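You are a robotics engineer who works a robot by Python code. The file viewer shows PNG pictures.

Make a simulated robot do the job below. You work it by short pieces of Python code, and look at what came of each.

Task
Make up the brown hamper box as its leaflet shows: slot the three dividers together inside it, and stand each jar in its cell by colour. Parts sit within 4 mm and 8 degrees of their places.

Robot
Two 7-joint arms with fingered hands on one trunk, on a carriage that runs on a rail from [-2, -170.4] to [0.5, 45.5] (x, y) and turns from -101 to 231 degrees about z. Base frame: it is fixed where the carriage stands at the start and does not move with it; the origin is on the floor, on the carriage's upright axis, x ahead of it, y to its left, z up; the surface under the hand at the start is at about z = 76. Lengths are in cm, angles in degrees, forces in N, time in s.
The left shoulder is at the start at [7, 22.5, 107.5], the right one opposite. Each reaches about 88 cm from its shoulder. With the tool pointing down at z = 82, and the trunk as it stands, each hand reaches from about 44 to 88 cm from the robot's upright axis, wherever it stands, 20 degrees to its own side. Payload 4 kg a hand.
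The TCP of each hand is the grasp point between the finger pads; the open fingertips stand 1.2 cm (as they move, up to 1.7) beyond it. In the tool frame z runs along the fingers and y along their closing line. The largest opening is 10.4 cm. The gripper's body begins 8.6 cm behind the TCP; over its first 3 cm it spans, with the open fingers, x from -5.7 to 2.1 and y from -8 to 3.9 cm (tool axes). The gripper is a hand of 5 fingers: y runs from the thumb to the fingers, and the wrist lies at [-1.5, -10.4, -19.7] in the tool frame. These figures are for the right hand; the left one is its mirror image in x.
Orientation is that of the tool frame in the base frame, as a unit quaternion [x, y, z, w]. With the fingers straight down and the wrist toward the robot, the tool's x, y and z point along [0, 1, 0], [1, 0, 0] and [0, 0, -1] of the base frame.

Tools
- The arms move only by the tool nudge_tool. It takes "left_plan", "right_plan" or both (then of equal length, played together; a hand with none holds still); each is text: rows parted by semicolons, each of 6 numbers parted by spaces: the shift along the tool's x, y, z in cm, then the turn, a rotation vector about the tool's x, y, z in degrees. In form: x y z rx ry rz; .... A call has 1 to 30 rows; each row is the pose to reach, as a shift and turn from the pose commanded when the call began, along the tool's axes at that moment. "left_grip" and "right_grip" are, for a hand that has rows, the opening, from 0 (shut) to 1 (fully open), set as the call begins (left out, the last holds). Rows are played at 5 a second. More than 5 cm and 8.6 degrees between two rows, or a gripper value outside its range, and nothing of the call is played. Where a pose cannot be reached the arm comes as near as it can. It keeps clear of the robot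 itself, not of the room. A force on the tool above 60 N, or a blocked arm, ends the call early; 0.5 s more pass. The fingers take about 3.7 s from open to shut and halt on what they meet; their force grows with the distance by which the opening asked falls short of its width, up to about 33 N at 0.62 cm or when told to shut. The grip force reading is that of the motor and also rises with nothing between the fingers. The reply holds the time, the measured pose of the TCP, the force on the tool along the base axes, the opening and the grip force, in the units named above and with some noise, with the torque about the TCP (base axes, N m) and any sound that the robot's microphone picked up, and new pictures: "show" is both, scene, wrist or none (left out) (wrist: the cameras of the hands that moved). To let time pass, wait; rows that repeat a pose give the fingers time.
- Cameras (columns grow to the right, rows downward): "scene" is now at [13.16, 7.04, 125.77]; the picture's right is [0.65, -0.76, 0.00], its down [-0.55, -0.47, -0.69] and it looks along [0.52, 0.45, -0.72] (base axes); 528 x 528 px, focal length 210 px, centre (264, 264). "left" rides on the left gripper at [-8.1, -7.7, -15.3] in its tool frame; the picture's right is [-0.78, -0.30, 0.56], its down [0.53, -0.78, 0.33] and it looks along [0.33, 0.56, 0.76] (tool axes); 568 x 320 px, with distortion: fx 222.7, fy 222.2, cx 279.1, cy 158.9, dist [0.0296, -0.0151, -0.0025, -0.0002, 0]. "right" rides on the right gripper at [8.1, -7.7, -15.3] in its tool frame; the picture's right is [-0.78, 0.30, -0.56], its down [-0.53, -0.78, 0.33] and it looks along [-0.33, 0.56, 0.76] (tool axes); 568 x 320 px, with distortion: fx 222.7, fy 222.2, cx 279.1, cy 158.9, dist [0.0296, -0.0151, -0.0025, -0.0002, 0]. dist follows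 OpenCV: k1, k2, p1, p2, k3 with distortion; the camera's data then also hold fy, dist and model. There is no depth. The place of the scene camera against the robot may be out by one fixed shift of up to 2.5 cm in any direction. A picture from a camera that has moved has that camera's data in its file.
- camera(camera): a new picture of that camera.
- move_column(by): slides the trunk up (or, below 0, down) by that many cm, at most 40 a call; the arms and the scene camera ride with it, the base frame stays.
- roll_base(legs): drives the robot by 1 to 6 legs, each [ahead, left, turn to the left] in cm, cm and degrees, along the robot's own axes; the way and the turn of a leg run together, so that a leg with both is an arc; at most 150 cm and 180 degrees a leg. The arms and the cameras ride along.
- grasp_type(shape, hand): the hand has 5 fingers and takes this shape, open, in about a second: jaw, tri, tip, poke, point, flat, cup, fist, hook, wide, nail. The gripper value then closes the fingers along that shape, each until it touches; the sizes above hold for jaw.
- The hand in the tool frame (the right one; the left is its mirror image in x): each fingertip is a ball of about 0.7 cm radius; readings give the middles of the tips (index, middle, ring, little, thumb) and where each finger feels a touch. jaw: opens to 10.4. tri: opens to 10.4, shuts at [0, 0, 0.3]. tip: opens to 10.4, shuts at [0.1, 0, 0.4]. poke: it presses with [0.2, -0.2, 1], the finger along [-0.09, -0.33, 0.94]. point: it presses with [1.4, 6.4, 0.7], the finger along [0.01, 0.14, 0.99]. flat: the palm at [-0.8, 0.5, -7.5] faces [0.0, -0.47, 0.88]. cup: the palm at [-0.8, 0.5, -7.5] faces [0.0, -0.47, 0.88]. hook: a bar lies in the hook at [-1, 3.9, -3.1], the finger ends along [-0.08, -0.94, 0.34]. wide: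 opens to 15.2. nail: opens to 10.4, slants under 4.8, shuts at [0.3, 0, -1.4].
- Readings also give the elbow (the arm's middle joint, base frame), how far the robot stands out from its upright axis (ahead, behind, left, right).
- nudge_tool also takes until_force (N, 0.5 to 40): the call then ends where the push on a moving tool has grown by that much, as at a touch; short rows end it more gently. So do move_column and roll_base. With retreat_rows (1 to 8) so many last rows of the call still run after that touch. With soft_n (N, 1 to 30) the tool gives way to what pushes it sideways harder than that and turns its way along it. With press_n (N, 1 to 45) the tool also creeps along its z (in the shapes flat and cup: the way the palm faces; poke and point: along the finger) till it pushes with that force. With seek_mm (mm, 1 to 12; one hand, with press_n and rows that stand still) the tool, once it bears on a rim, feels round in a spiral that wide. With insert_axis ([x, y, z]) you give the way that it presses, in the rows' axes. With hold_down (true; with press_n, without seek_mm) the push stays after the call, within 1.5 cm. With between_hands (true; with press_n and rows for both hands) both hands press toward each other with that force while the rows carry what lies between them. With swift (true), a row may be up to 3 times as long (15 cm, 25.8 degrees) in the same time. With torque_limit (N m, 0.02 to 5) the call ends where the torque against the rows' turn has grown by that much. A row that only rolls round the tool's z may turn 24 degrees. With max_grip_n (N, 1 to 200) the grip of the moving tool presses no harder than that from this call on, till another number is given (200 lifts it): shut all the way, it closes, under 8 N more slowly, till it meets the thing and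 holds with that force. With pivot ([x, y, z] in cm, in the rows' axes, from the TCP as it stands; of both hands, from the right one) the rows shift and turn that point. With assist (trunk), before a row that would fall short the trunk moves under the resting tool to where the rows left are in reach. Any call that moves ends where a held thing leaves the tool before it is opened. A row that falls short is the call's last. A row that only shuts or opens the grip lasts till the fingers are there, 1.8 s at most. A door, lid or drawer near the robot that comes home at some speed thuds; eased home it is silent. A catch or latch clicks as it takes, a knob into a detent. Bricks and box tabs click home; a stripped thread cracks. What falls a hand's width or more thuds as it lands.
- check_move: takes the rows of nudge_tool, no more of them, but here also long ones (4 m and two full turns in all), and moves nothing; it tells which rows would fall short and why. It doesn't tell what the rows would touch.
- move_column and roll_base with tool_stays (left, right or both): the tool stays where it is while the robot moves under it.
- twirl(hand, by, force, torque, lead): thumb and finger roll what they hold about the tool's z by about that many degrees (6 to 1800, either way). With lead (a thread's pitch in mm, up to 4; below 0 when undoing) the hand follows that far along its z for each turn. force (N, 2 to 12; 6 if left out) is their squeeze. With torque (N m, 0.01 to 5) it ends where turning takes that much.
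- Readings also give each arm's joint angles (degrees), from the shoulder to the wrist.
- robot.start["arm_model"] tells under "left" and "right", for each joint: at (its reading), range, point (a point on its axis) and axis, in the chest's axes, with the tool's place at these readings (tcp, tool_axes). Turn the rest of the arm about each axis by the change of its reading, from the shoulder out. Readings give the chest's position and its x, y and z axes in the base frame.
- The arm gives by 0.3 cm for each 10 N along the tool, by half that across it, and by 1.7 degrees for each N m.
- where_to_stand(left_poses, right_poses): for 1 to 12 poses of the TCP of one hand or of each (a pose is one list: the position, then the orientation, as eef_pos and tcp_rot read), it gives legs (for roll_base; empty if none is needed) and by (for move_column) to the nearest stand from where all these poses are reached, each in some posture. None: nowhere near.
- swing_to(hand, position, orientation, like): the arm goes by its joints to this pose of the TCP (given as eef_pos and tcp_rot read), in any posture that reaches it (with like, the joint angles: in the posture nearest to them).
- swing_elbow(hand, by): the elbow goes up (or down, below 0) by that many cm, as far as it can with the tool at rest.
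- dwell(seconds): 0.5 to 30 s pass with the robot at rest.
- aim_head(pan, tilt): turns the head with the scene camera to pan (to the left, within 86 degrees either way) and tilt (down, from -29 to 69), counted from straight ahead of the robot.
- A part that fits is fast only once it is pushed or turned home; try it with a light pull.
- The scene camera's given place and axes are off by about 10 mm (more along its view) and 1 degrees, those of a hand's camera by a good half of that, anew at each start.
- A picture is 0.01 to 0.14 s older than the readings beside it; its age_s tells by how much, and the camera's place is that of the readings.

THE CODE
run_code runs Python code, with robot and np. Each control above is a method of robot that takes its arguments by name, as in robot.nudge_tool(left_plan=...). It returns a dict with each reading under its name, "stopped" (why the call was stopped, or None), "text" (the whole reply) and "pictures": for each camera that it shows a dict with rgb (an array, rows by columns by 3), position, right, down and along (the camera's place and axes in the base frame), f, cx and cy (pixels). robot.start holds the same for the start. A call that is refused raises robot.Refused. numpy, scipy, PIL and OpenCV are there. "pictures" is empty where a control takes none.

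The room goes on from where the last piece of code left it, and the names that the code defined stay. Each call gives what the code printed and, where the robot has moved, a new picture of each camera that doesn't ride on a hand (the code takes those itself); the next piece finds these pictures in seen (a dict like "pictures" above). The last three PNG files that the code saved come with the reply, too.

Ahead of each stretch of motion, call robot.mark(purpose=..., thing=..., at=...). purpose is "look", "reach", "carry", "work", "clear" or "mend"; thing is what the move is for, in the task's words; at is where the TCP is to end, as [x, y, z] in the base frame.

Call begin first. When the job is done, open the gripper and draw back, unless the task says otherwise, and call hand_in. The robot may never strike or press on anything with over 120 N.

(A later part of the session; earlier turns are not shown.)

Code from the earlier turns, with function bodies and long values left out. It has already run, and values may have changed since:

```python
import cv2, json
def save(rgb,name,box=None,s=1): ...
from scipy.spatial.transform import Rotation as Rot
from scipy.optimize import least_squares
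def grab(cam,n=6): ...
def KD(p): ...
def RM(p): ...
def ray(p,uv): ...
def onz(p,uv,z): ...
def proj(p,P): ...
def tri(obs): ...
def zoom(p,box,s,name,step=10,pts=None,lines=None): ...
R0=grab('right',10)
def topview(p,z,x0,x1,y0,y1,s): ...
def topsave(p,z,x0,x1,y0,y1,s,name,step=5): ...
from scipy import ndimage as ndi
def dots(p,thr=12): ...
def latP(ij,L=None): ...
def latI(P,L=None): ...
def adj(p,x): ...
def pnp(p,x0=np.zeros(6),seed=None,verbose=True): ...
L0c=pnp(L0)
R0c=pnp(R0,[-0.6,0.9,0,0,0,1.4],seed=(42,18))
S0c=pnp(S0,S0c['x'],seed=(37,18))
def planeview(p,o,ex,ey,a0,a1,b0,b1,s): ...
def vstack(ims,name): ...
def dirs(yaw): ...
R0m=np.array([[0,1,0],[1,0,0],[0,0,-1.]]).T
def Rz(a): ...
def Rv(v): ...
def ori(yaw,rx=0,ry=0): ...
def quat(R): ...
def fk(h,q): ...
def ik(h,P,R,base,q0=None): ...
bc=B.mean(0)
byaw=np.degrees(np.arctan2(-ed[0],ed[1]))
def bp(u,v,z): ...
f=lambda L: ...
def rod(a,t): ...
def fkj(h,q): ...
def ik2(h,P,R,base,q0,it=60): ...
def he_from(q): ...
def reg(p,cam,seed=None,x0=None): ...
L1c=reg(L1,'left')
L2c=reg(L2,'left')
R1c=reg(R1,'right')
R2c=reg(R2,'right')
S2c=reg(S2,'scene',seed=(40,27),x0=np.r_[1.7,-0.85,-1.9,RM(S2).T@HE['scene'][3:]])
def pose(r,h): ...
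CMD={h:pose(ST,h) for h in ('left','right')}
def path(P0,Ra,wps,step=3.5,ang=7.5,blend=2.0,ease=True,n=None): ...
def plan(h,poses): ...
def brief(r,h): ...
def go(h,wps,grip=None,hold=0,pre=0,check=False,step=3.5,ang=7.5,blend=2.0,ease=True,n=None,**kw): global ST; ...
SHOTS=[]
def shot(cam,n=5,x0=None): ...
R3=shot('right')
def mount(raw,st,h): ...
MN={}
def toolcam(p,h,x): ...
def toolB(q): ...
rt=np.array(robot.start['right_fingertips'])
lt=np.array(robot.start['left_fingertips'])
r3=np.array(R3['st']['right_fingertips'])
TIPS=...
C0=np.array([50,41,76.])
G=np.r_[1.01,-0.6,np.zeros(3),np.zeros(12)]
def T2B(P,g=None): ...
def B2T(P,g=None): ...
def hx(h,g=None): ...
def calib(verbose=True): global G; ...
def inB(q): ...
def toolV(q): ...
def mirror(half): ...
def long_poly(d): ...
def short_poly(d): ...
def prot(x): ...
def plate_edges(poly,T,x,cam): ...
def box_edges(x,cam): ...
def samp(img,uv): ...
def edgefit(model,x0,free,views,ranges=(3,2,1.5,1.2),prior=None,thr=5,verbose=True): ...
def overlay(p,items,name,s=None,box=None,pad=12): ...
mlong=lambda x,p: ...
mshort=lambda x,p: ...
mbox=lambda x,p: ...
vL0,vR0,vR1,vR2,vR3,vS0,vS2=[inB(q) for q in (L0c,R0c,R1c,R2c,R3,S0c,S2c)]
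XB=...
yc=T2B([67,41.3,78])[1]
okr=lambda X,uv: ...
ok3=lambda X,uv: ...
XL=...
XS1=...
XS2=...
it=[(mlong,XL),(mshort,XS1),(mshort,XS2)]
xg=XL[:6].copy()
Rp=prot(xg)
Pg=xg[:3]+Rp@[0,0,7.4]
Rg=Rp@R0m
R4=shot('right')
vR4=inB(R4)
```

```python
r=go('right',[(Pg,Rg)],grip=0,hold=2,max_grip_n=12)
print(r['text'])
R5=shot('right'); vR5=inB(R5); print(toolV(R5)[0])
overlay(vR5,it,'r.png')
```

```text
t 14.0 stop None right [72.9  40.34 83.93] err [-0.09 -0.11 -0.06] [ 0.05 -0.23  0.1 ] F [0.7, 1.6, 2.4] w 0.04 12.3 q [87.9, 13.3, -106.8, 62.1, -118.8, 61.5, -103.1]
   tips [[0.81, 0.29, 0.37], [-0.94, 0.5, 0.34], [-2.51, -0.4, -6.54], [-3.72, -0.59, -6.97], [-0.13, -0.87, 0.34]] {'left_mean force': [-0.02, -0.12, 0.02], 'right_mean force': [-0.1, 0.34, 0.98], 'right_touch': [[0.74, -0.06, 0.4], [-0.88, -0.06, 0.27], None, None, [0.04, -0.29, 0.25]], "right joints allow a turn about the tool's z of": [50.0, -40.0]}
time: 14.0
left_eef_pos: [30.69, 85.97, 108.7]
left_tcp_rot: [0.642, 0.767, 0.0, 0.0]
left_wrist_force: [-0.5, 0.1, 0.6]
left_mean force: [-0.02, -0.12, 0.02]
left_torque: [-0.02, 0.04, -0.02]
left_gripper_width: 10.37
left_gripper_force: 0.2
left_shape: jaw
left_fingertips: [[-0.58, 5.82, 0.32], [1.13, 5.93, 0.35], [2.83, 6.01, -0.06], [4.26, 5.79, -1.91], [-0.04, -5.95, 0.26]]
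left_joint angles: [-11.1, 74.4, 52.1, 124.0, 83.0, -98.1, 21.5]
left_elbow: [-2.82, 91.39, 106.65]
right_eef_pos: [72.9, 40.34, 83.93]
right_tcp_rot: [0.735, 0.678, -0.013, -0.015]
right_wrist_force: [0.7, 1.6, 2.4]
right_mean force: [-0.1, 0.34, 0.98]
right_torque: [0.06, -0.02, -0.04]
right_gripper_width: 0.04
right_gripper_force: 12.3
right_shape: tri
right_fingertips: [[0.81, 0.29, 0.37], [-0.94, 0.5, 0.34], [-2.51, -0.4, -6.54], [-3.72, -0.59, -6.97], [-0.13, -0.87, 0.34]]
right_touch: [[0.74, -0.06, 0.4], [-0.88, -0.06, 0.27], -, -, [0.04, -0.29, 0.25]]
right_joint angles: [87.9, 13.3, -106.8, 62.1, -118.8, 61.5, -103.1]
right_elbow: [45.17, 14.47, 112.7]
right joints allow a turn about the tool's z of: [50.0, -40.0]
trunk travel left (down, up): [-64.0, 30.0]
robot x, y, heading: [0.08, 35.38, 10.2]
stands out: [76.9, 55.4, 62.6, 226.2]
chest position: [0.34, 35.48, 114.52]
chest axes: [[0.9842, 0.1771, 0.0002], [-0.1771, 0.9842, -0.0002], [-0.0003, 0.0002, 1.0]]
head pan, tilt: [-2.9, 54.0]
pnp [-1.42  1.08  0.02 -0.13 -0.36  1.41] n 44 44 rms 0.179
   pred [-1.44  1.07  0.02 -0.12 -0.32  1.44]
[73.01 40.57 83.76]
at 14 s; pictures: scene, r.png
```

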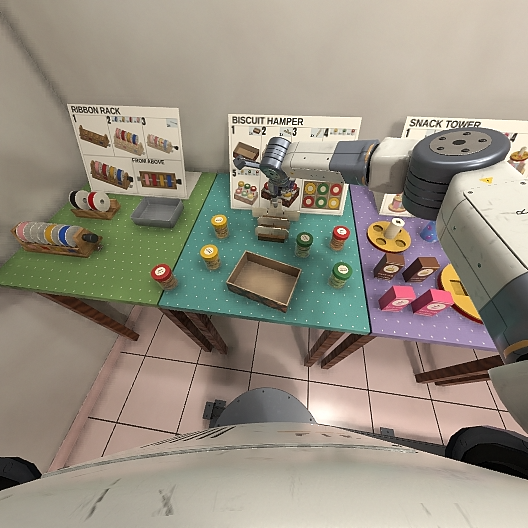

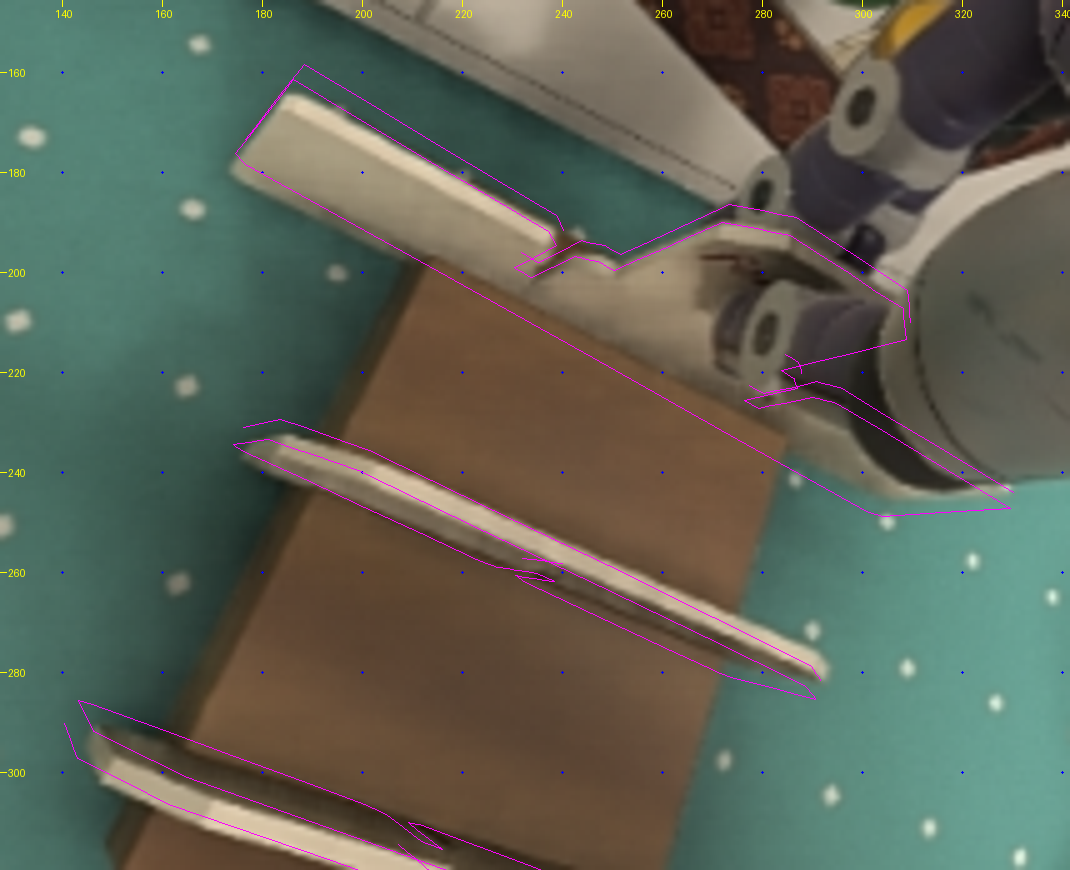

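```python
from matplotlib.path import Path as MPath
```

```text
Traceback (most recent call last):
  File "code19", line 2, in <module>
    from matplotlib.path import Path as MPath
ModuleNotFoundError: No module named 'matplotlib'
at 14 s; pictures: none, as the robot has not moved
```

```python
def outside(uv,poly):
    c=np.float32(poly).reshape(-1,1,2); return np.array([cv2.pointPolygonTest(c,(float(u),float(v)),False)<0 for u,v in uv])
THUMB=[(267,212),(272,203),(284,199),(304,203),(308,188),(330,170),(568,170),(568,320),(400,320),(335,246),(305,247),(290,238),(283,229),(272,226)]
okh=lambda X,uv:outside(uv,THUMB)
x=XL.copy(); x[5]+=3; x[0]-=0.1; x[4]=2
x5=edgefit(mlong,x,range(6),[(vR5,lambda X,uv:okh(X,uv)&okr(X,uv))])
def inhand(x,q):
    P,R=toolV(q); return R.T@(x[:3]-P),R.T@prot(x)
def toolfor(ih,x):
    R=prot(x)@ih[1].T; return np.array(x[:3])-R@ih[0],R
def partat(ih,P,R,dims):
    e=Rot.from_matrix(R@ih[1]).as_euler('xyz',degrees=True); return np.r_[P+R@ih[0],e,dims]
IH=inhand(x5,R5); print(IH[0],Rot.from_matrix(R0m@IH[1]).as_euler('xyz',degrees=True))
Ph,Rh=toolfor(IH,[XB[0],XB[1],82.2,0,0,XB[3]])
robot.mark(purpose="carry",thing="long divider",at=(Ph-[0,0,6]).tolist())
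up=prot(x5)[:,2]
r=go('right',[(Pg+2.5*up,Rg,0.8),(Pg+9*up,Rg,2.5),(Ph+[4,0,3.5],Rh),(Ph,Rh,2)],blend=1.5)
R6=shot('right'); vR6=inB(R6); print(toolV(R6)[0])
S6=shot('scene'); vS6=inB(S6)
x=partat(IH,*toolV(R6),XL[6:])
overlay(vR6,[(mlong,x),(mbox,XB)],'r.png'); save(R6['rgb'],'a.png',None,2)
```

```text
fit [72.73 40.41 76.56  0.07  1.49 -2.11  8.47  4.45  0.34  2.01  8.91] sd [0.02 0.01 0.06 0.28 0.12 0.13] [(184, 0.1)]
[-0.19  0.01  7.21] [-0.04 -0.68  2.4 ]
t 18.7 stop None right [45.71 41.09 89.37] err [ 0.1  -0.03 -0.04] [ 0.12  0.04 -0.21] F [0.8, 0.0, -0.1] w 0.04 3.3 q [96.7, 14.8, -105.9, 117.4, -117.7, 99.0, -47.4]
   tips [[0.91, 0.18, 0.31], [-0.88, 0.46, 0.39], [-2.47, -0.62, -6.11], [-3.73, -0.74, -6.57], [-0.06, -0.48, 0.29]] {"right joints allow a turn about the tool's z of": [250.0, -90.0]}
pnp [-0.71  0.75 -0.04 -0.24 -0.18  1.29] n 108 108 rms 0.143
   pred [-1.11  1.4  -0.02 -0.26 -0.31  1.41]
[45.76 41.25 89.26]
pnp [ 0.39 -1.04 -1.91  0.67  1.34  0.57] n 106 108 rms 0.163
   pred [ 0.38 -1.05 -1.91  0.67  1.33  0.58]
at 22 s; pictures: scene, r.png, a.png
```

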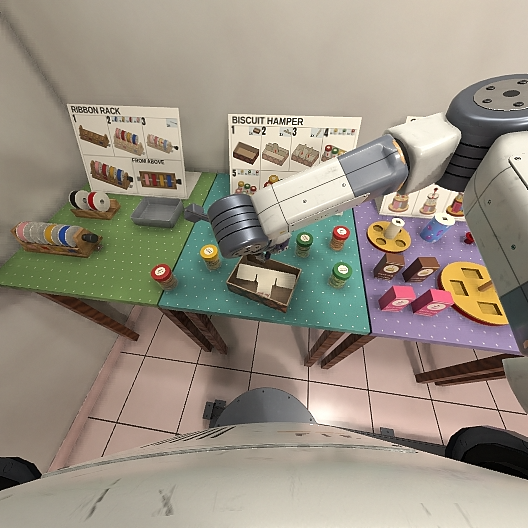

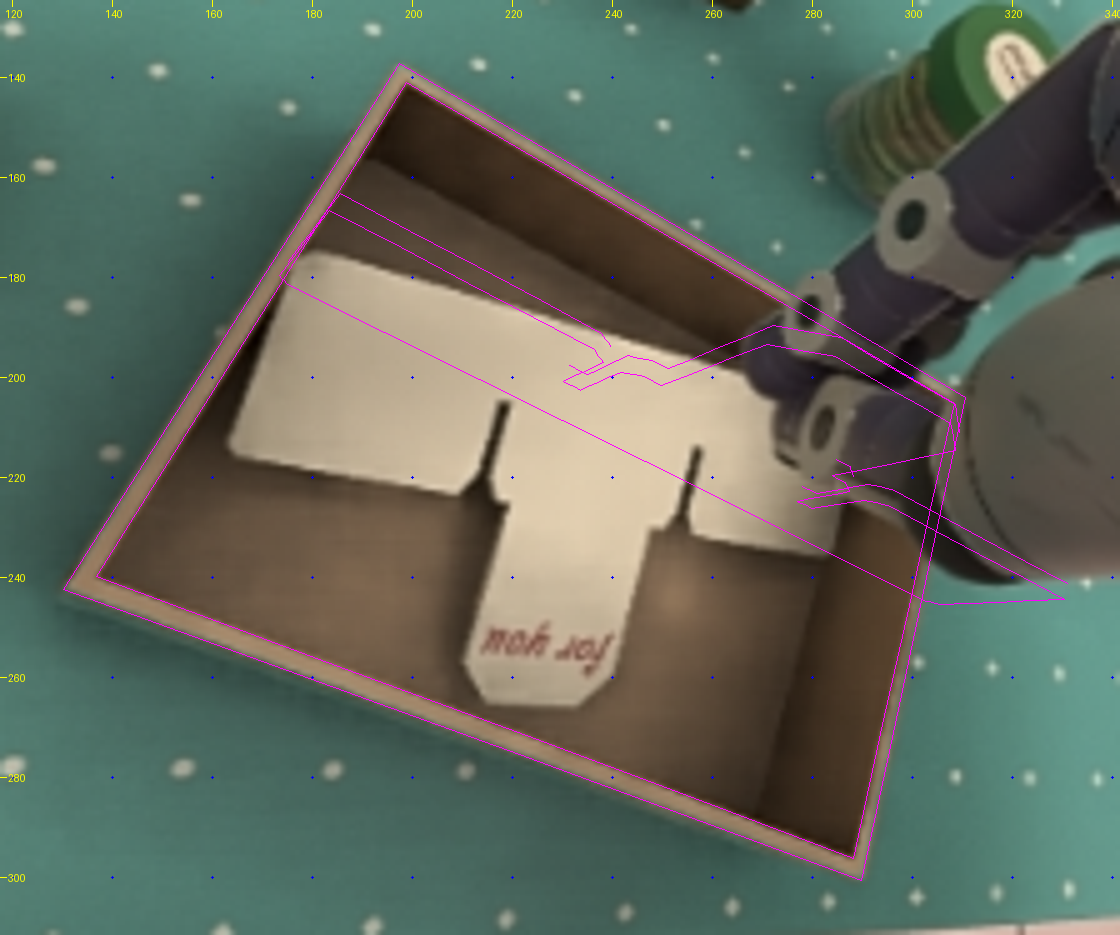

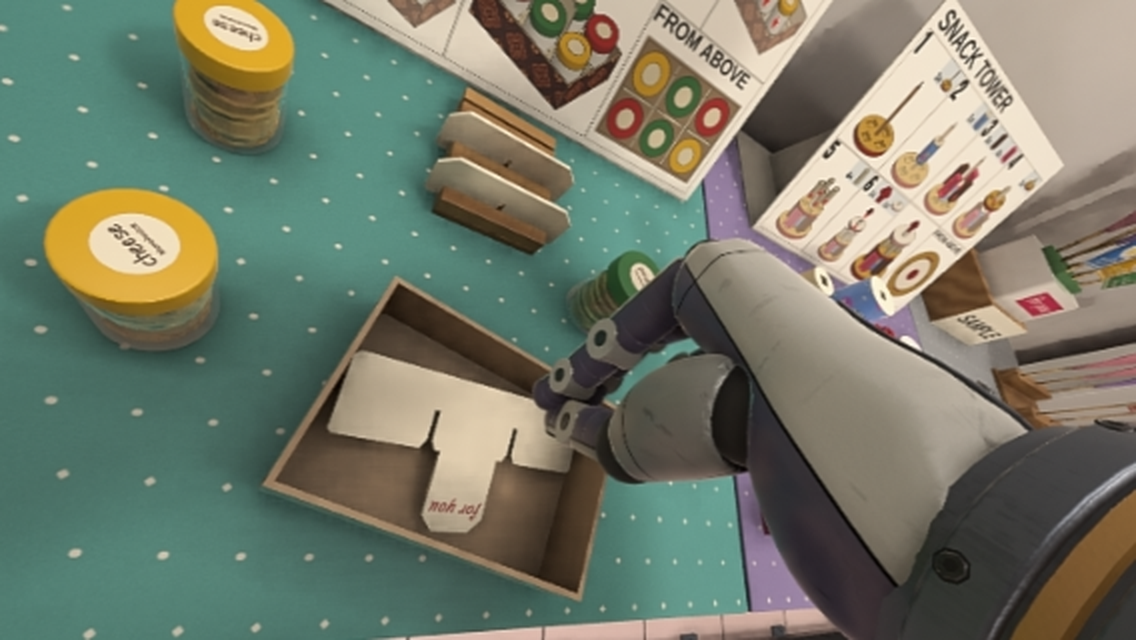

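```python
print(r['text'])
R7=shot('right'); vR7=inB(R7); S7=shot('scene'); vS7=inB(S7); L7=shot('left'); vL7=inB(L7)
zoom(R7,(120,130,320,310),6,'r.png',step=20)
zoom(S7,(215,240,315,320),11,'a.png')
```

```text
time: 18.7
left_eef_pos: [30.71, 85.95, 108.7]
left_tcp_rot: [0.643, 0.766, 0.0, 0.0]
left_wrist_force: [-0.4, 0.0, -0.2]
left_torque: [0.03, -0.01, 0.01]
left_gripper_width: 10.37
left_gripper_force: 0.1
left_shape: jaw
left_fingertips: [[-0.58, 5.82, 0.32], [1.13, 5.93, 0.35], [2.83, 6.01, -0.06], [4.26, 5.79, -1.91], [-0.04, -5.95, 0.26]]
left_joint angles: [-11.1, 74.4, 52.1, 124.0, 83.0, -98.1, 21.5]
left_elbow: [-2.82, 91.39, 106.65]
right_eef_pos: [45.71, 41.09, 89.37]
right_tcp_rot: [0.814, 0.581, -0.003, -0.006]
right_wrist_force: [0.8, 0.0, -0.1]
right_torque: [-0.03, 0.0, 0.0]
right_gripper_width: 0.04
right_gripper_force: 3.3
right_shape: tri
right_fingertips: [[0.91, 0.18, 0.31], [-0.88, 0.46, 0.39], [-2.47, -0.62, -6.11], [-3.73, -0.74, -6.57], [-0.06, -0.48, 0.29]]
right_joint angles: [96.7, 14.8, -105.9, 117.4, -117.7, 99.0, -47.4]
right_elbow: [44.94, 13.56, 117.6]
right joints allow a turn about the tool's z of: [250.0, -90.0]
trunk travel left (down, up): [-64.0, 30.0]
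robot x, y, heading: [0.08, 35.38, 10.2]
stands out: [49.9, 55.4, 62.6, 226.2]
chest position: [0.36, 35.46, 114.52]
chest axes: [[0.9842, 0.1771, 0.0], [-0.1771, 0.9842, 0.0], [0.0, 0.0, 1.0]]
head pan, tilt: [-2.9, 54.0]
pnp [-0.71  0.75 -0.04 -0.24 -0.18  1.29] n 109 109 rms 0.156
   pred [-0.71  0.75 -0.04 -0.24 -0.18  1.29]
pnp [ 0.39 -1.05 -1.91  0.67  1.34  0.57] n 106 108 rms 0.163
   pred [ 0.38 -1.05 -1.91  0.67  1.33  0.58]
pnp [-0.45 -0.32 -0.17 -0.28  0.15  0.06] n 83 83 rms 0.123
   pred [-0.44 -0.31 -0.18 -0.29  0.15  0.05]
at 27 s; pictures: r.png, a.png
```

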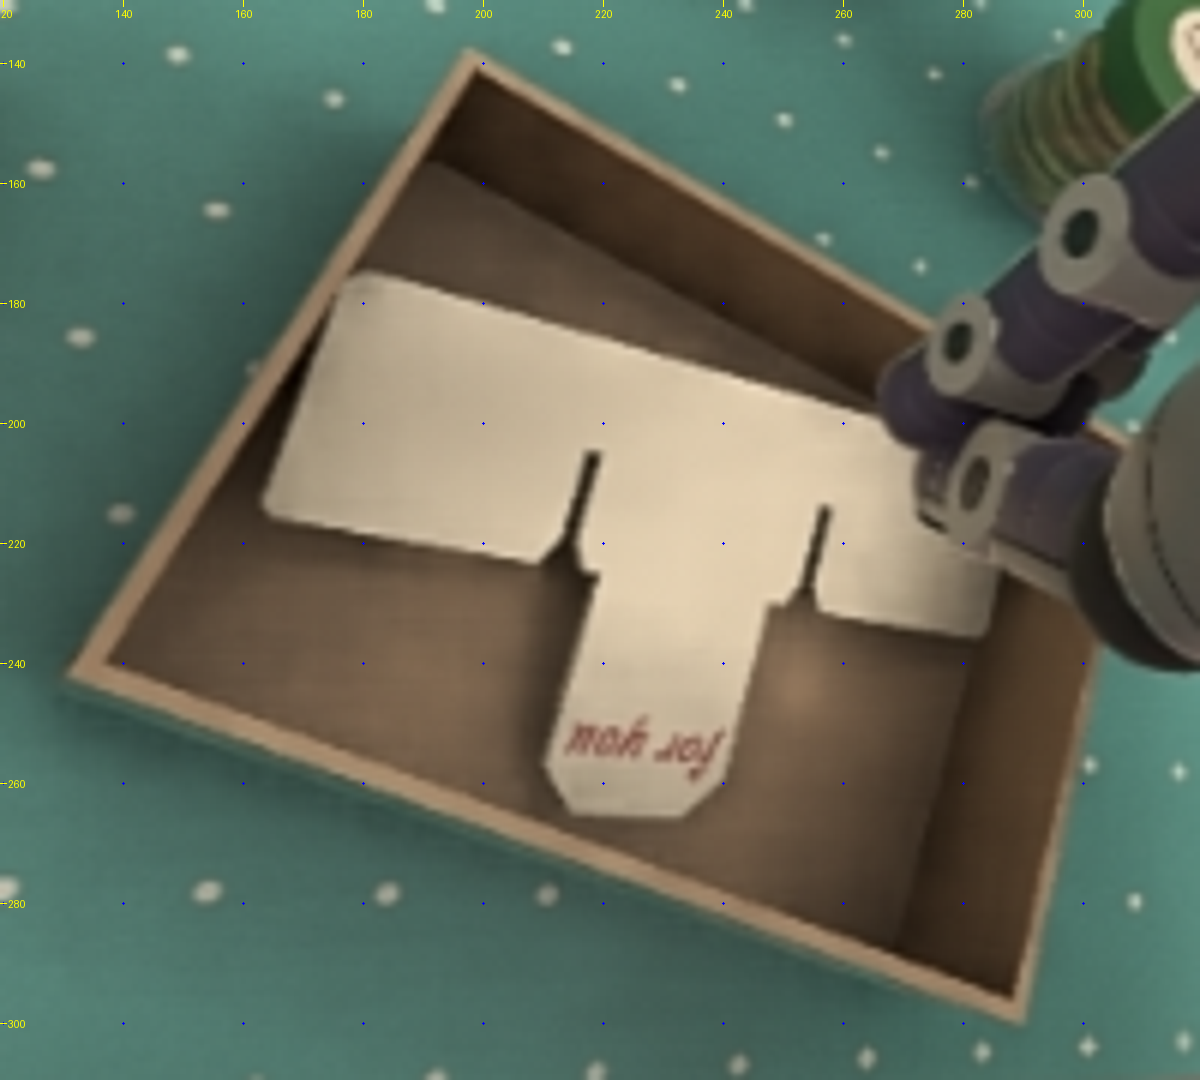

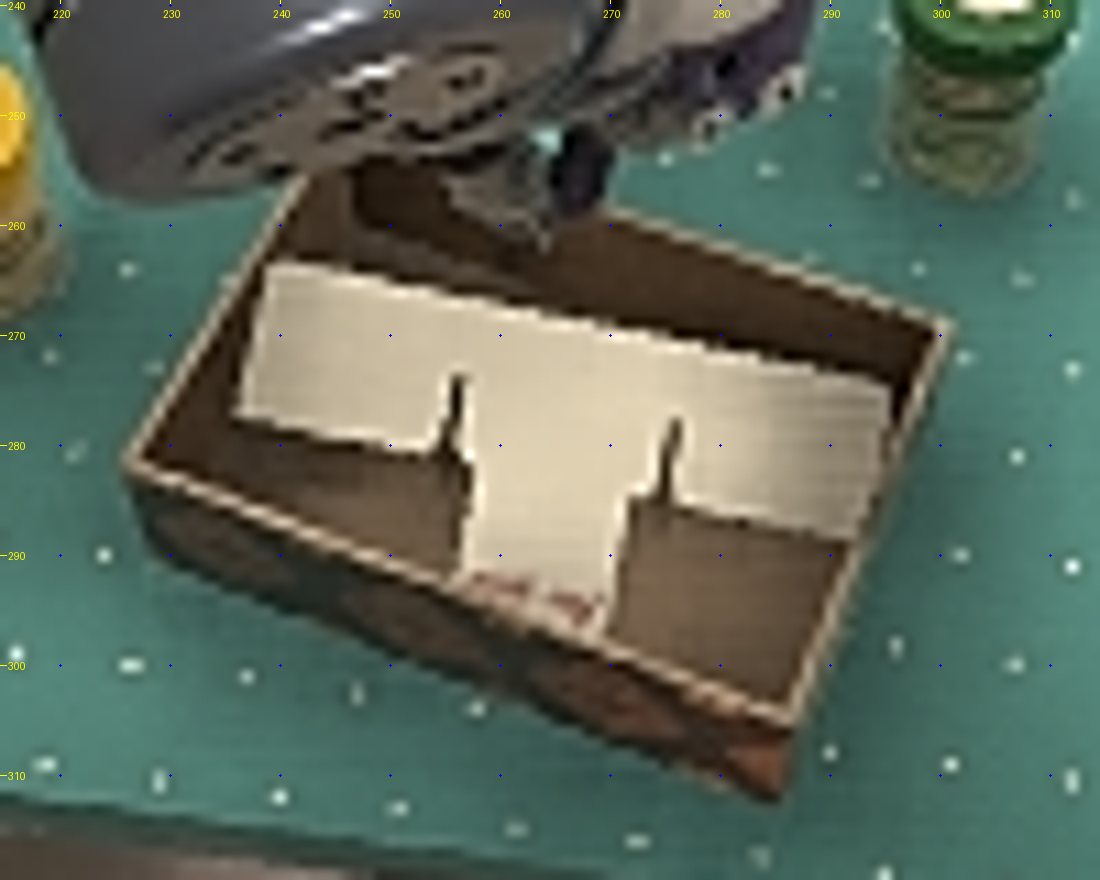

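```python
Lh,Hd,TH=8.45,4.45,8.9
pr_=[((Lh,0),(178,173.5)),((Lh,Hd),(162.8,214.0)),((2.85,2.15),(218.2,205)),((-2.85,2.15),(257,214)),((-Lh,Hd),(283,235.3)),((1.2,TH),(214.5,264.5)),((-1.2,TH),(233,265.5))]
ps_=[((Lh,0),(238.7,263)),((Lh,Hd),(236,277)),((2.85,2.15),(256.3,273.7)),((-2.85,2.15),(276,277.8)),((-Lh,0),(295.5,274.5))]
def mkflat(Rb):
    def m(x,p):
        R=Rv(x[3:6])@Rb
        e=Rot.from_matrix(R).as_euler('xyz',degrees=True)
        return plate_edges(*long_poly(x[6:]),np.r_[x[:3],e],p['position'])
    return m
Rb=Rz(XB[3])@Rv([0,-90,0])
def res(x):
    R=Rv(x[3:6])@Rb
    return np.concatenate([proj(p,x[:3]+R@[0.16,s,h])-uv for p,L in ((vR7,pr_),(vS7,ps_)) for (s,h),uv in L])
s=least_squares(res,np.r_[50,40,78,0,0,0]); print(s.x,s.fun)
def long_poly(d):
    L,H,T,tw,th=d[:5]; sc,sw,c,ch,sd,bcx=d[5:11] if len(d)>5 else (2.87,0.2,0.35,0.5,2.15,0.25); tc=0.8
    return mirror([(L-bcx,0),(L,bcx),(L,H),(sc+sw+c,H),(sc+sw,H-ch),(sc+sw,sd),(sc-sw,sd),(sc-sw,H-ch),(sc-sw-c,H),(tw,H),(tw,th-tc),(tw-tc,th)]),T
mflat=mkflat(Rb)
HAND0=[(264,192),(275,180),(300,150),(345,115),(568,100),(568,320),(400,320),(335,243),(305,243),(290,232),(270,220),(270,207)]
ok7=lambda X,uv:outside(uv,HAND0)
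oks=lambda X,uv:(uv[:,1]<289)&~((uv[:,0]>290)&(uv[:,1]>279))
XF=edgefit(mflat,np.r_[s.x,XL[6:],2.87,0.2,0.35,0.5,2.15,0.25],[0,1,2,3,4,5,6,7,9,10,11,12],[(vR7,ok7),(vS7,oks)],ranges=(1.5,1,1),prior=lambda y:[30*(y[6]-8.46)])
XF6=edgefit(mflat,XF,range(6),[(vR6,ok7),(vS6,oks)],ranges=(1.5,1,1))
XB7=edgefit(mbox,XB,range(7),[(vR7,ok7),(vS7,lambda X,uv:uv[:,1]>260),(vL0,None)],ranges=(1.2,1,1))
Rf=Rv(XF[3:6])@Rb; RB=Rz(XB7[3]); OB=np.r_[XB7[:2],0]
for nm,(a,h) in dict(LB=(8.43,0),LT=(8.43,4.45),RB=(-8.43,0),RT=(-8.43,4.45),tabL=(2,8.1),tabR=(-2,8.1),tabtop=(0,8.9),tabL0=(2,4.5),tabR0=(-2,4.5)).items():
    print(nm,RB.T@(XF[:3]+Rf@[0,a,h]-OB))
print(RB.T@Rf)
# floor height from the inner floor corner
for z in (76.0,76.15,76.3,76.5): print(z,RB.T@(onz(vR7,(191.5,156.3),z)-OB),RB.T@(onz(vR7,(269.5,286),z)-OB))
overlay(vR7,[(mflat,XF),(mbox,XB7)],'r.png');overlay(vS7,[(mflat,XF),(mbox,XB7)],'a.png')
```

```text
[ 49.17  40.4   78.49   6.32 -14.61  13.64] [-0.3  -0.26  0.09  0.8   0.61 -0.91 -0.32 -0.95  0.15  0.63  0.06  0.22
 -0.63  0.23  0.72  0.06 -0.01  0.32  0.42  0.01 -0.1  -0.2   0.09  0.02]
fit [ 49.07  40.42  78.69   6.16 -15.22  13.64   8.44   4.44   0.34   2.02
   8.84   2.87   0.15   0.35   0.5    2.15   0.25] sd [0.01 0.02 0.04 0.24 0.27 0.06 0.02 0.01 0.01 0.02 0.01 0.01] [(253, 0.11), (88, 0.12)]
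fit [ 49.07  40.42  78.69   6.12 -15.26  13.64   8.44   4.44   0.34   2.02
   8.84   2.87   0.15   0.35   0.5    2.15   0.25] sd [0.01 0.01 0.03 0.16 0.23 0.05] [(251, 0.11), (88, 0.1)]
fit [ 45.47  40.97  80.88 -16.35   5.7    8.5    0.33   4.6 ] sd [0.   0.   0.01 0.02 0.   0.   0.  ] [(544, 0.1), (191, 0.1), (455, 0.1)]
LB [ 1.48  8.55 79.93]
LT [-2.74  7.6  78.86]
RB [ 5.73 -7.57 77.45]
RT [ 1.52 -8.52 76.38]
tabL [-4.57  0.68 77.04]
tabR [-3.56 -3.15 76.45]
tabtop [-4.82 -1.41 76.55]
tabL0 [-1.16  1.44 77.9 ]
tabR0 [-0.15 -2.38 77.31]
[[-0.2  -0.25 -0.95]
 [-0.2   0.96 -0.21]
 [ 0.96  0.15 -0.24]]
76.0 [ 5.79  8.1  76.  ] [-5.06 -8.76 76.  ]
76.15 [ 5.72  8.1  76.15] [-5.07 -8.67 76.15]
76.3 [ 5.66  8.11 76.3 ] [-5.08 -8.57 76.3 ]
76.5 [ 5.57  8.12 76.5 ] [-5.1  -8.45 76.5 ]
at 27 s; pictures: r.png, a.png
```

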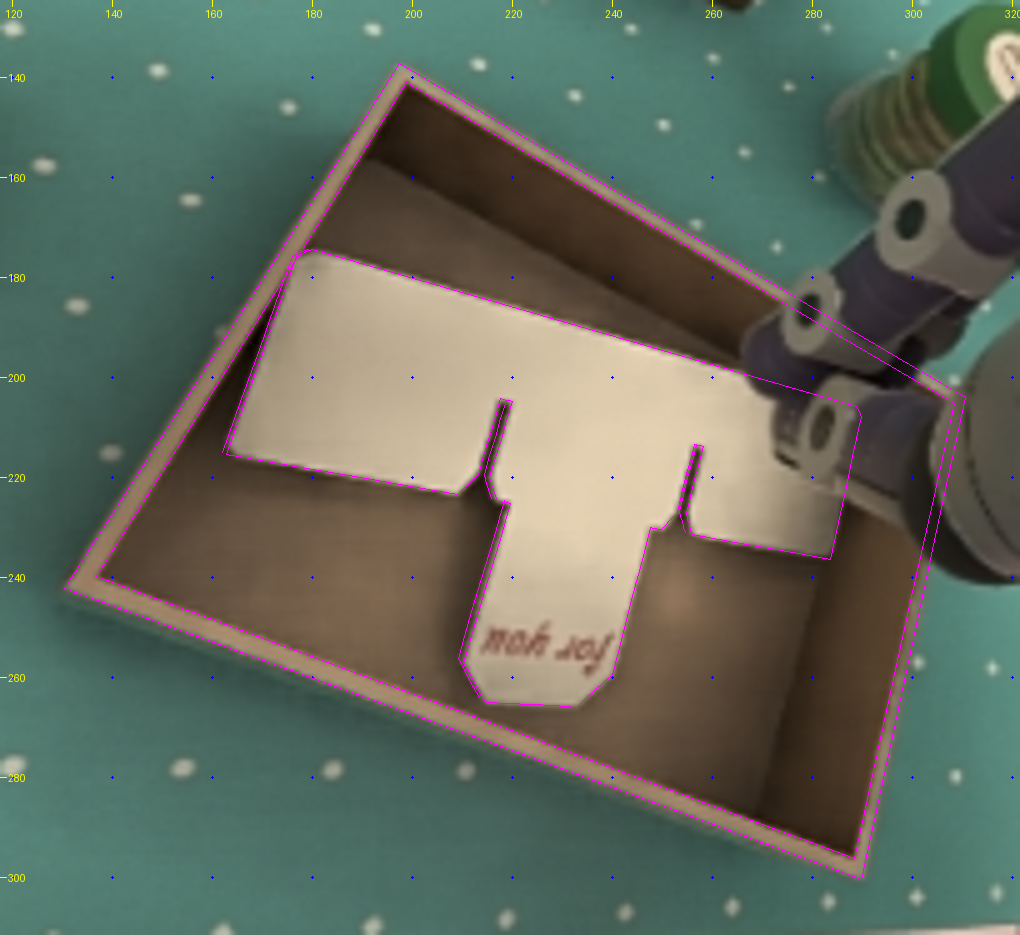

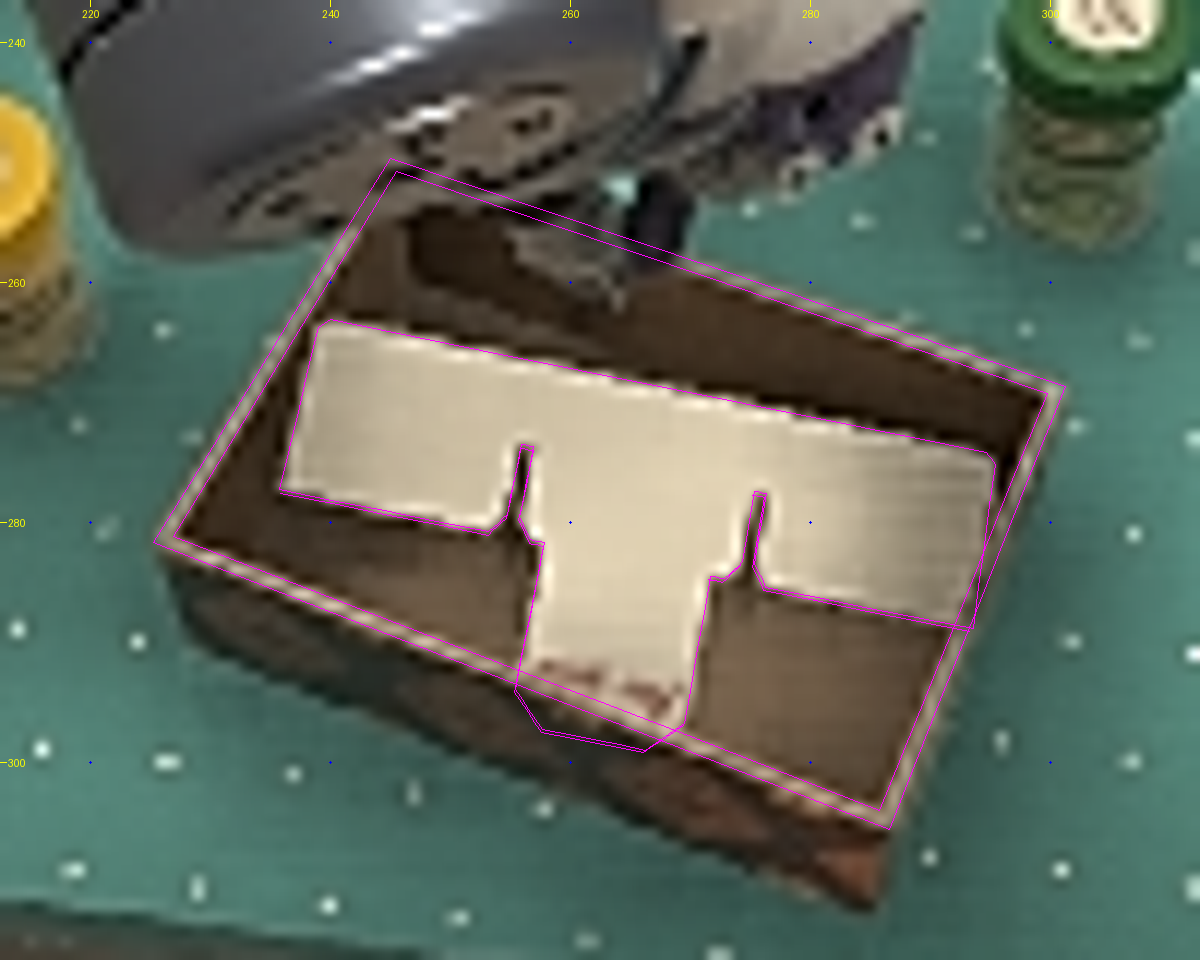

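```python
for i in range(4):
    r=robot.dwell(seconds=0.5); print(r['time'],r['right_gripper_width'],r['right_gripper_force'],r['right_fingertips'],r.get('right_touch'),r.get('right_mean force'))
ST=r
R8=shot('right'); vR8=inB(R8)
XF=edgefit(mflat,XF,range(6),[(vR8,ok7),(vS7,oks)],ranges=(1.5,1,1))
def mjar(x,p):
    a=np.radians(np.arange(0,360.1,30)); P=np.c_[x[0]+x[3]*np.cos(a),x[1]+x[3]*np.sin(a),np.full(len(a),x[2])]
    return np.stack([P[:-1],P[1:]],1),np.ones(len(a)-1,bool)
overlay(vR8,[(mshort,XS1),(mshort,XS2),(mjar,np.r_[T2B([57.95,30.98,83.15]),2.4])],'r.png')
```

```text
29.8 0.04 2.1 [[0.94, 0.15, 0.43], [-0.82, 0.53, 0.35], [-2.43, -0.61, -5.78], [-3.53, -0.79, -6.37], [-0.13, -0.58, 0.26]] None [0.0, -0.18, -0.34]
30.5 0.04 2.3 [[0.94, 0.15, 0.43], [-0.82, 0.53, 0.35], [-2.43, -0.61, -5.78], [-3.53, -0.79, -6.37], [-0.13, -0.58, 0.26]] None [0.4, -0.09, 0.31]
31.2 0.04 3.0 [[0.94, 0.15, 0.43], [-0.82, 0.53, 0.35], [-2.43, -0.61, -5.78], [-3.53, -0.79, -6.37], [-0.13, -0.58, 0.26]] None [-0.58, 0.09, 0.56]
31.9 0.04 2.9 [[0.94, 0.15, 0.43], [-0.82, 0.53, 0.35], [-2.43, -0.61, -5.78], [-3.53, -0.79, -6.37], [-0.13, -0.58, 0.26]] None [0.23, -0.24, 0.04]
pnp [-0.71  0.75 -0.04 -0.24 -0.18  1.29] n 109 109 rms 0.158
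   pred [-0.71  0.75 -0.04 -0.24 -0.18  1.29]
fit [ 49.07  40.42  78.69   6.1  -15.19  13.65   8.44   4.44   0.34   2.02
   8.84   2.87   0.15   0.35   0.5    2.15   0.25] sd [0.01 0.01 0.03 0.16 0.23 0.05] [(251, 0.1), (88, 0.11)]
at 33 s; pictures: scene, r.png
```

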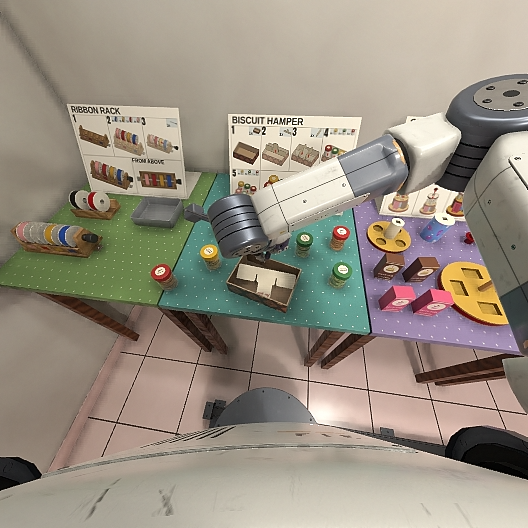

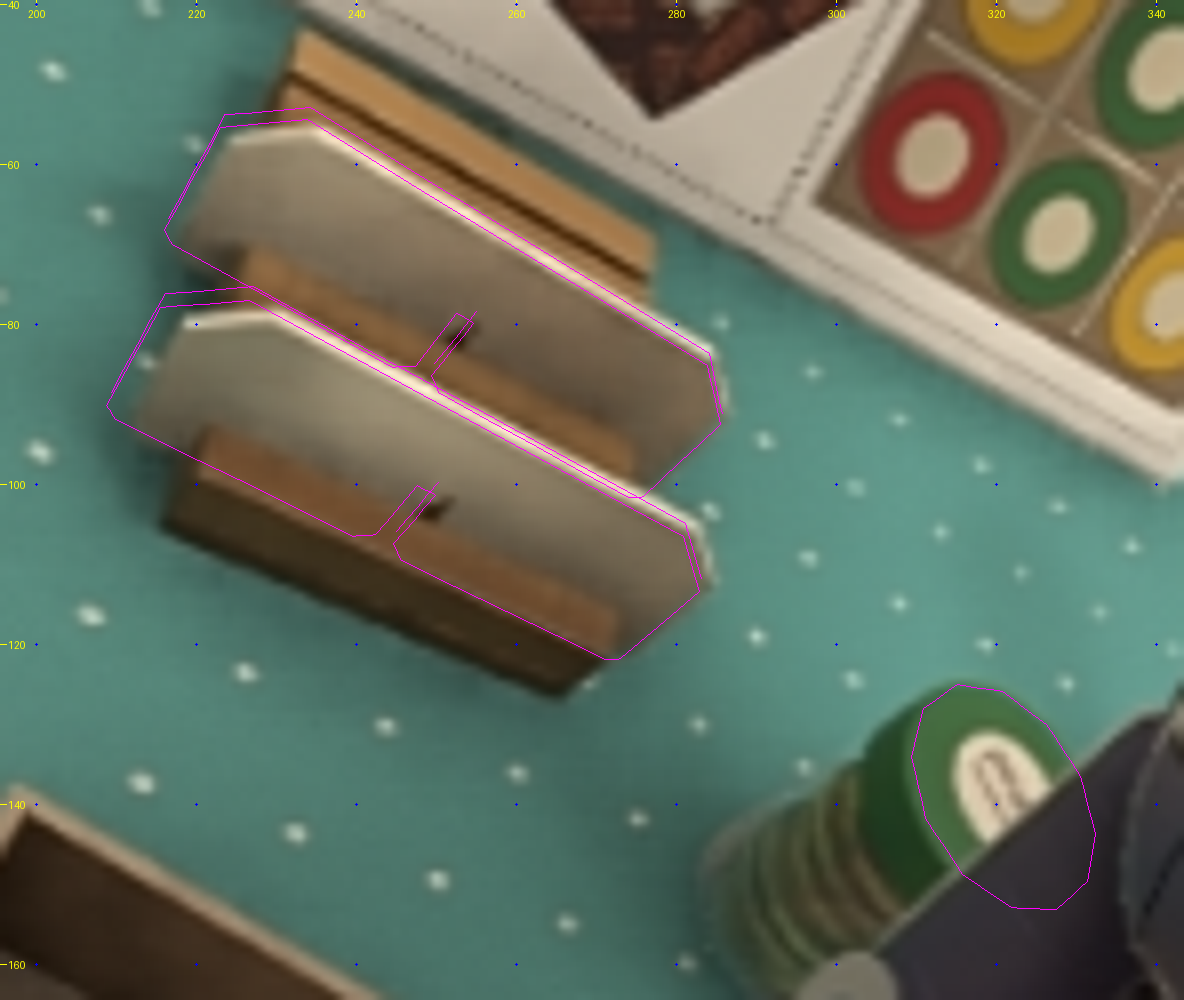

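```python
x=XS1.copy(); x[5]+=2.6; x[1]-=0.45; x[2]=76.65
XS1=edgefit(mshort,x,range(6),[(vR8,okr)],prior=lambda y:[30*(y[2]-76.66),3*y[3]])
x=XS2.copy(); x[5]+=2.6; x[1]-=0.25
XS2=edgefit(mshort,x,range(6),[(vR8,okr)],prior=lambda y:[30*(y[2]-76.66),3*y[3]])
Rp=Rz(XS1[5]); Pg=XS1[:3]+Rp@[0,-2.4,3.75]+[0.05,0,0]; Rg=ori(XS1[5]-3)
print(Pg)
robot.mark(purpose="mend",thing="short divider (trying the pinch in its rack)",at=Pg.tolist())
r=go('right',[(Pg+[0,0,5],Rg),(Pg,Rg,1.5)],grip=0.2,step=3,blend=1.5,max_grip_n=200)
R9=shot('right'); vR9=inB(R9); print(toolV(R9)[0])
overlay(vR9,[(mshort,XS1),(mshort,XS2)],'r.png',pad=25)
```

```text
fit [63.74 40.8  76.66  0.04 -1.56 -2.1   5.69  4.45  0.33  1.18] sd [0.13 0.03 0.01 0.11 1.65 0.18] [(107, 0.08)]
fit [68.35 40.62 76.66  0.02 -2.8  -2.16  5.68  4.45  0.33  1.2 ] sd [0.1  0.03 0.01 0.1  1.25 0.19] [(104, 0.08)]
[63.7  38.41 80.41]
t 35.8 stop None right [63.69 38.27 80.16] err [-0.01 -0.14 -0.25] [0.25 0.23 0.07] F [-0.1, 0.2, 0.0] w 2.1 0.1 q [89.5, 21.4, -114.4, 88.7, -130.4, 66.1, -80.1]
   tips [[0.87, 1.77, 0.45], [-0.75, 1.67, 0.43], [-2.53, -0.73, -5.57], [-3.7, -0.8, -6.2], [-0.13, -1.98, 0.36]] {"right joints allow a turn about the tool's z of": [100.0, -50.0]}
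pnp [-1.17  0.99  0.1  -0.08 -0.29  1.34] n 36 36 rms 0.155
   pred [-0.87  0.55 -0.05 -0.2  -0.23  1.29]
[63.82 38.42 80.21]
at 36 s; pictures: scene, r.png
```

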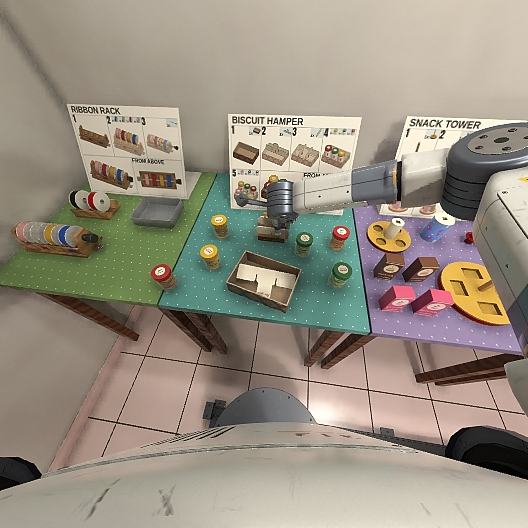

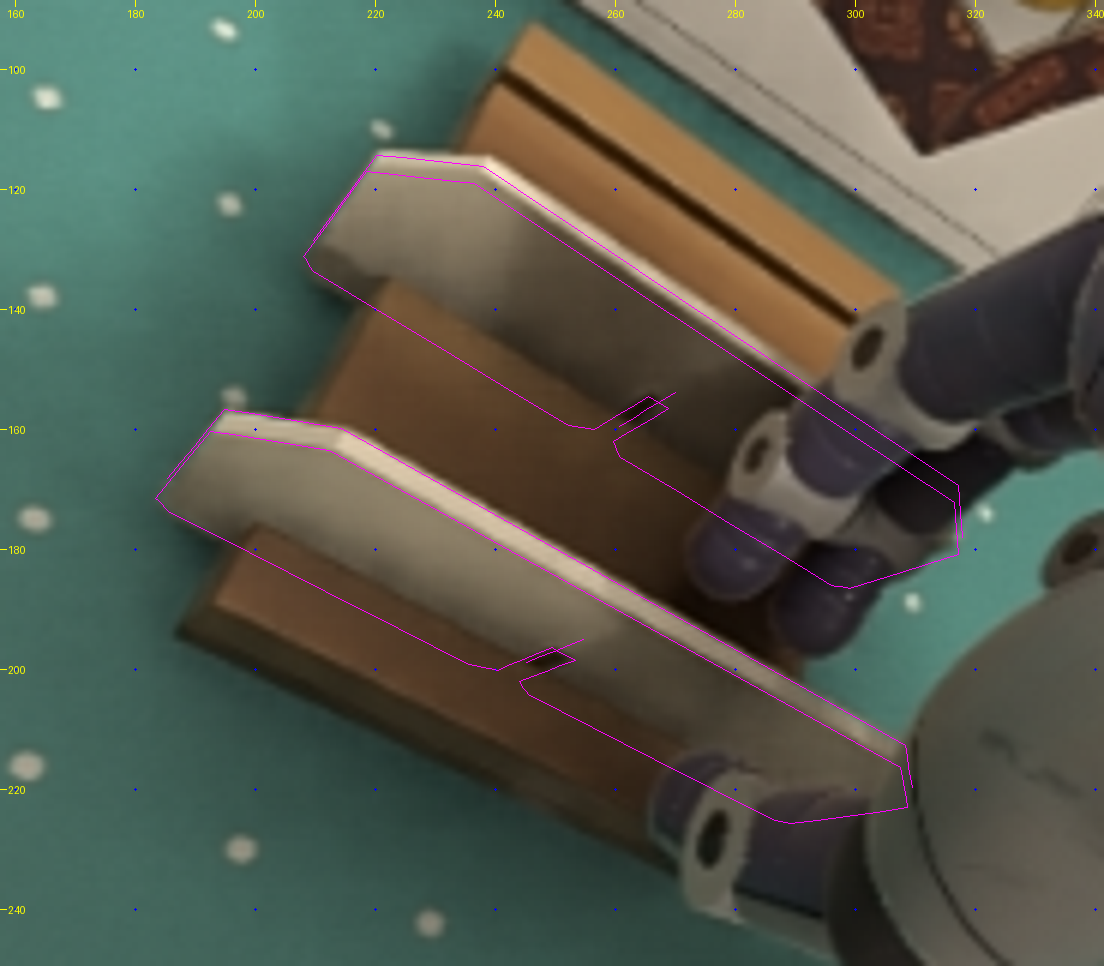

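```python
def vh(p,h):
    c=toolcam(p,h,hx(h)); c.pop('spl',None); c['rgb']=np.asarray(p['rgb'],float); c['position']=R0m@c['position']; c['right'],c['down'],c['along']=RM(c)@R0m.T; return c
xh=partat(inhand(XS1,R9),np.zeros(3),R0m,XS1[6:]); print(xh)
r=go('right',[(Pg,Rg)],grip=0.008,hold=2)
r=robot.dwell(seconds=0.5); brief(r,'right')
R10=grab('right',3)
overlay(vh(R10,'right'),[(mshort,xh)],'r.png',pad=25)
```

```text
[-0.27  2.36 -3.56 -0.12 -1.69  2.72  5.69  4.45  0.33  1.18]
t 37.7 stop None right [63.69 38.28 80.2 ] err [-0.01 -0.13 -0.21] [0.25 0.07 0.07] F [-0.4, -0.1, 0.2] w 0.01 33.1 q [89.6, 21.4, -114.4, 88.8, -130.5, 66.1, -80.0]
   tips [[0.8, 0.36, 0.36], [-0.78, 0.51, 0.34], [-2.38, -0.66, -6.3], [-3.63, -0.78, -6.8], [-0.05, -0.7, 0.16]] {'left_mean force': [-0.08, -0.15, -0.12], 'right_mean force': [-0.08, -0.18, 0.05], 'right_touch': [[0.8, 0.06, 0.34], [-0.87, 0.11, 0.4], None, None, [0.01, -0.17, 0.22]], "right joints allow a turn about the tool's z of": [100.0, -50.0]}
t 38.2 stop None right [63.69 38.26 80.19] err [-0.01 -0.15 -0.22] [0.25 0.07 0.07] F [0.2, -0.8, 0.6] w 0.01 32.8 q [89.6, 21.4, -114.4, 88.8, -130.5, 66.1, -80.0]
   tips [[0.84, 0.37, 0.49], [-0.78, 0.51, 0.34], [-2.48, -0.51, -6.47], [-3.64, -0.44, -6.95], [-0.05, -0.7, 0.16]] {'left_mean force': [-0.3, -0.5, 0.25], 'right_mean force': [0.1, -0.01, -0.41], 'right_touch': [[0.95, -0.04, 0.26], [-0.82, 0.2, 0.42], None, None, [-0.02, -0.19, 0.31]]}
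at 38 s; pictures: scene, r.png
```

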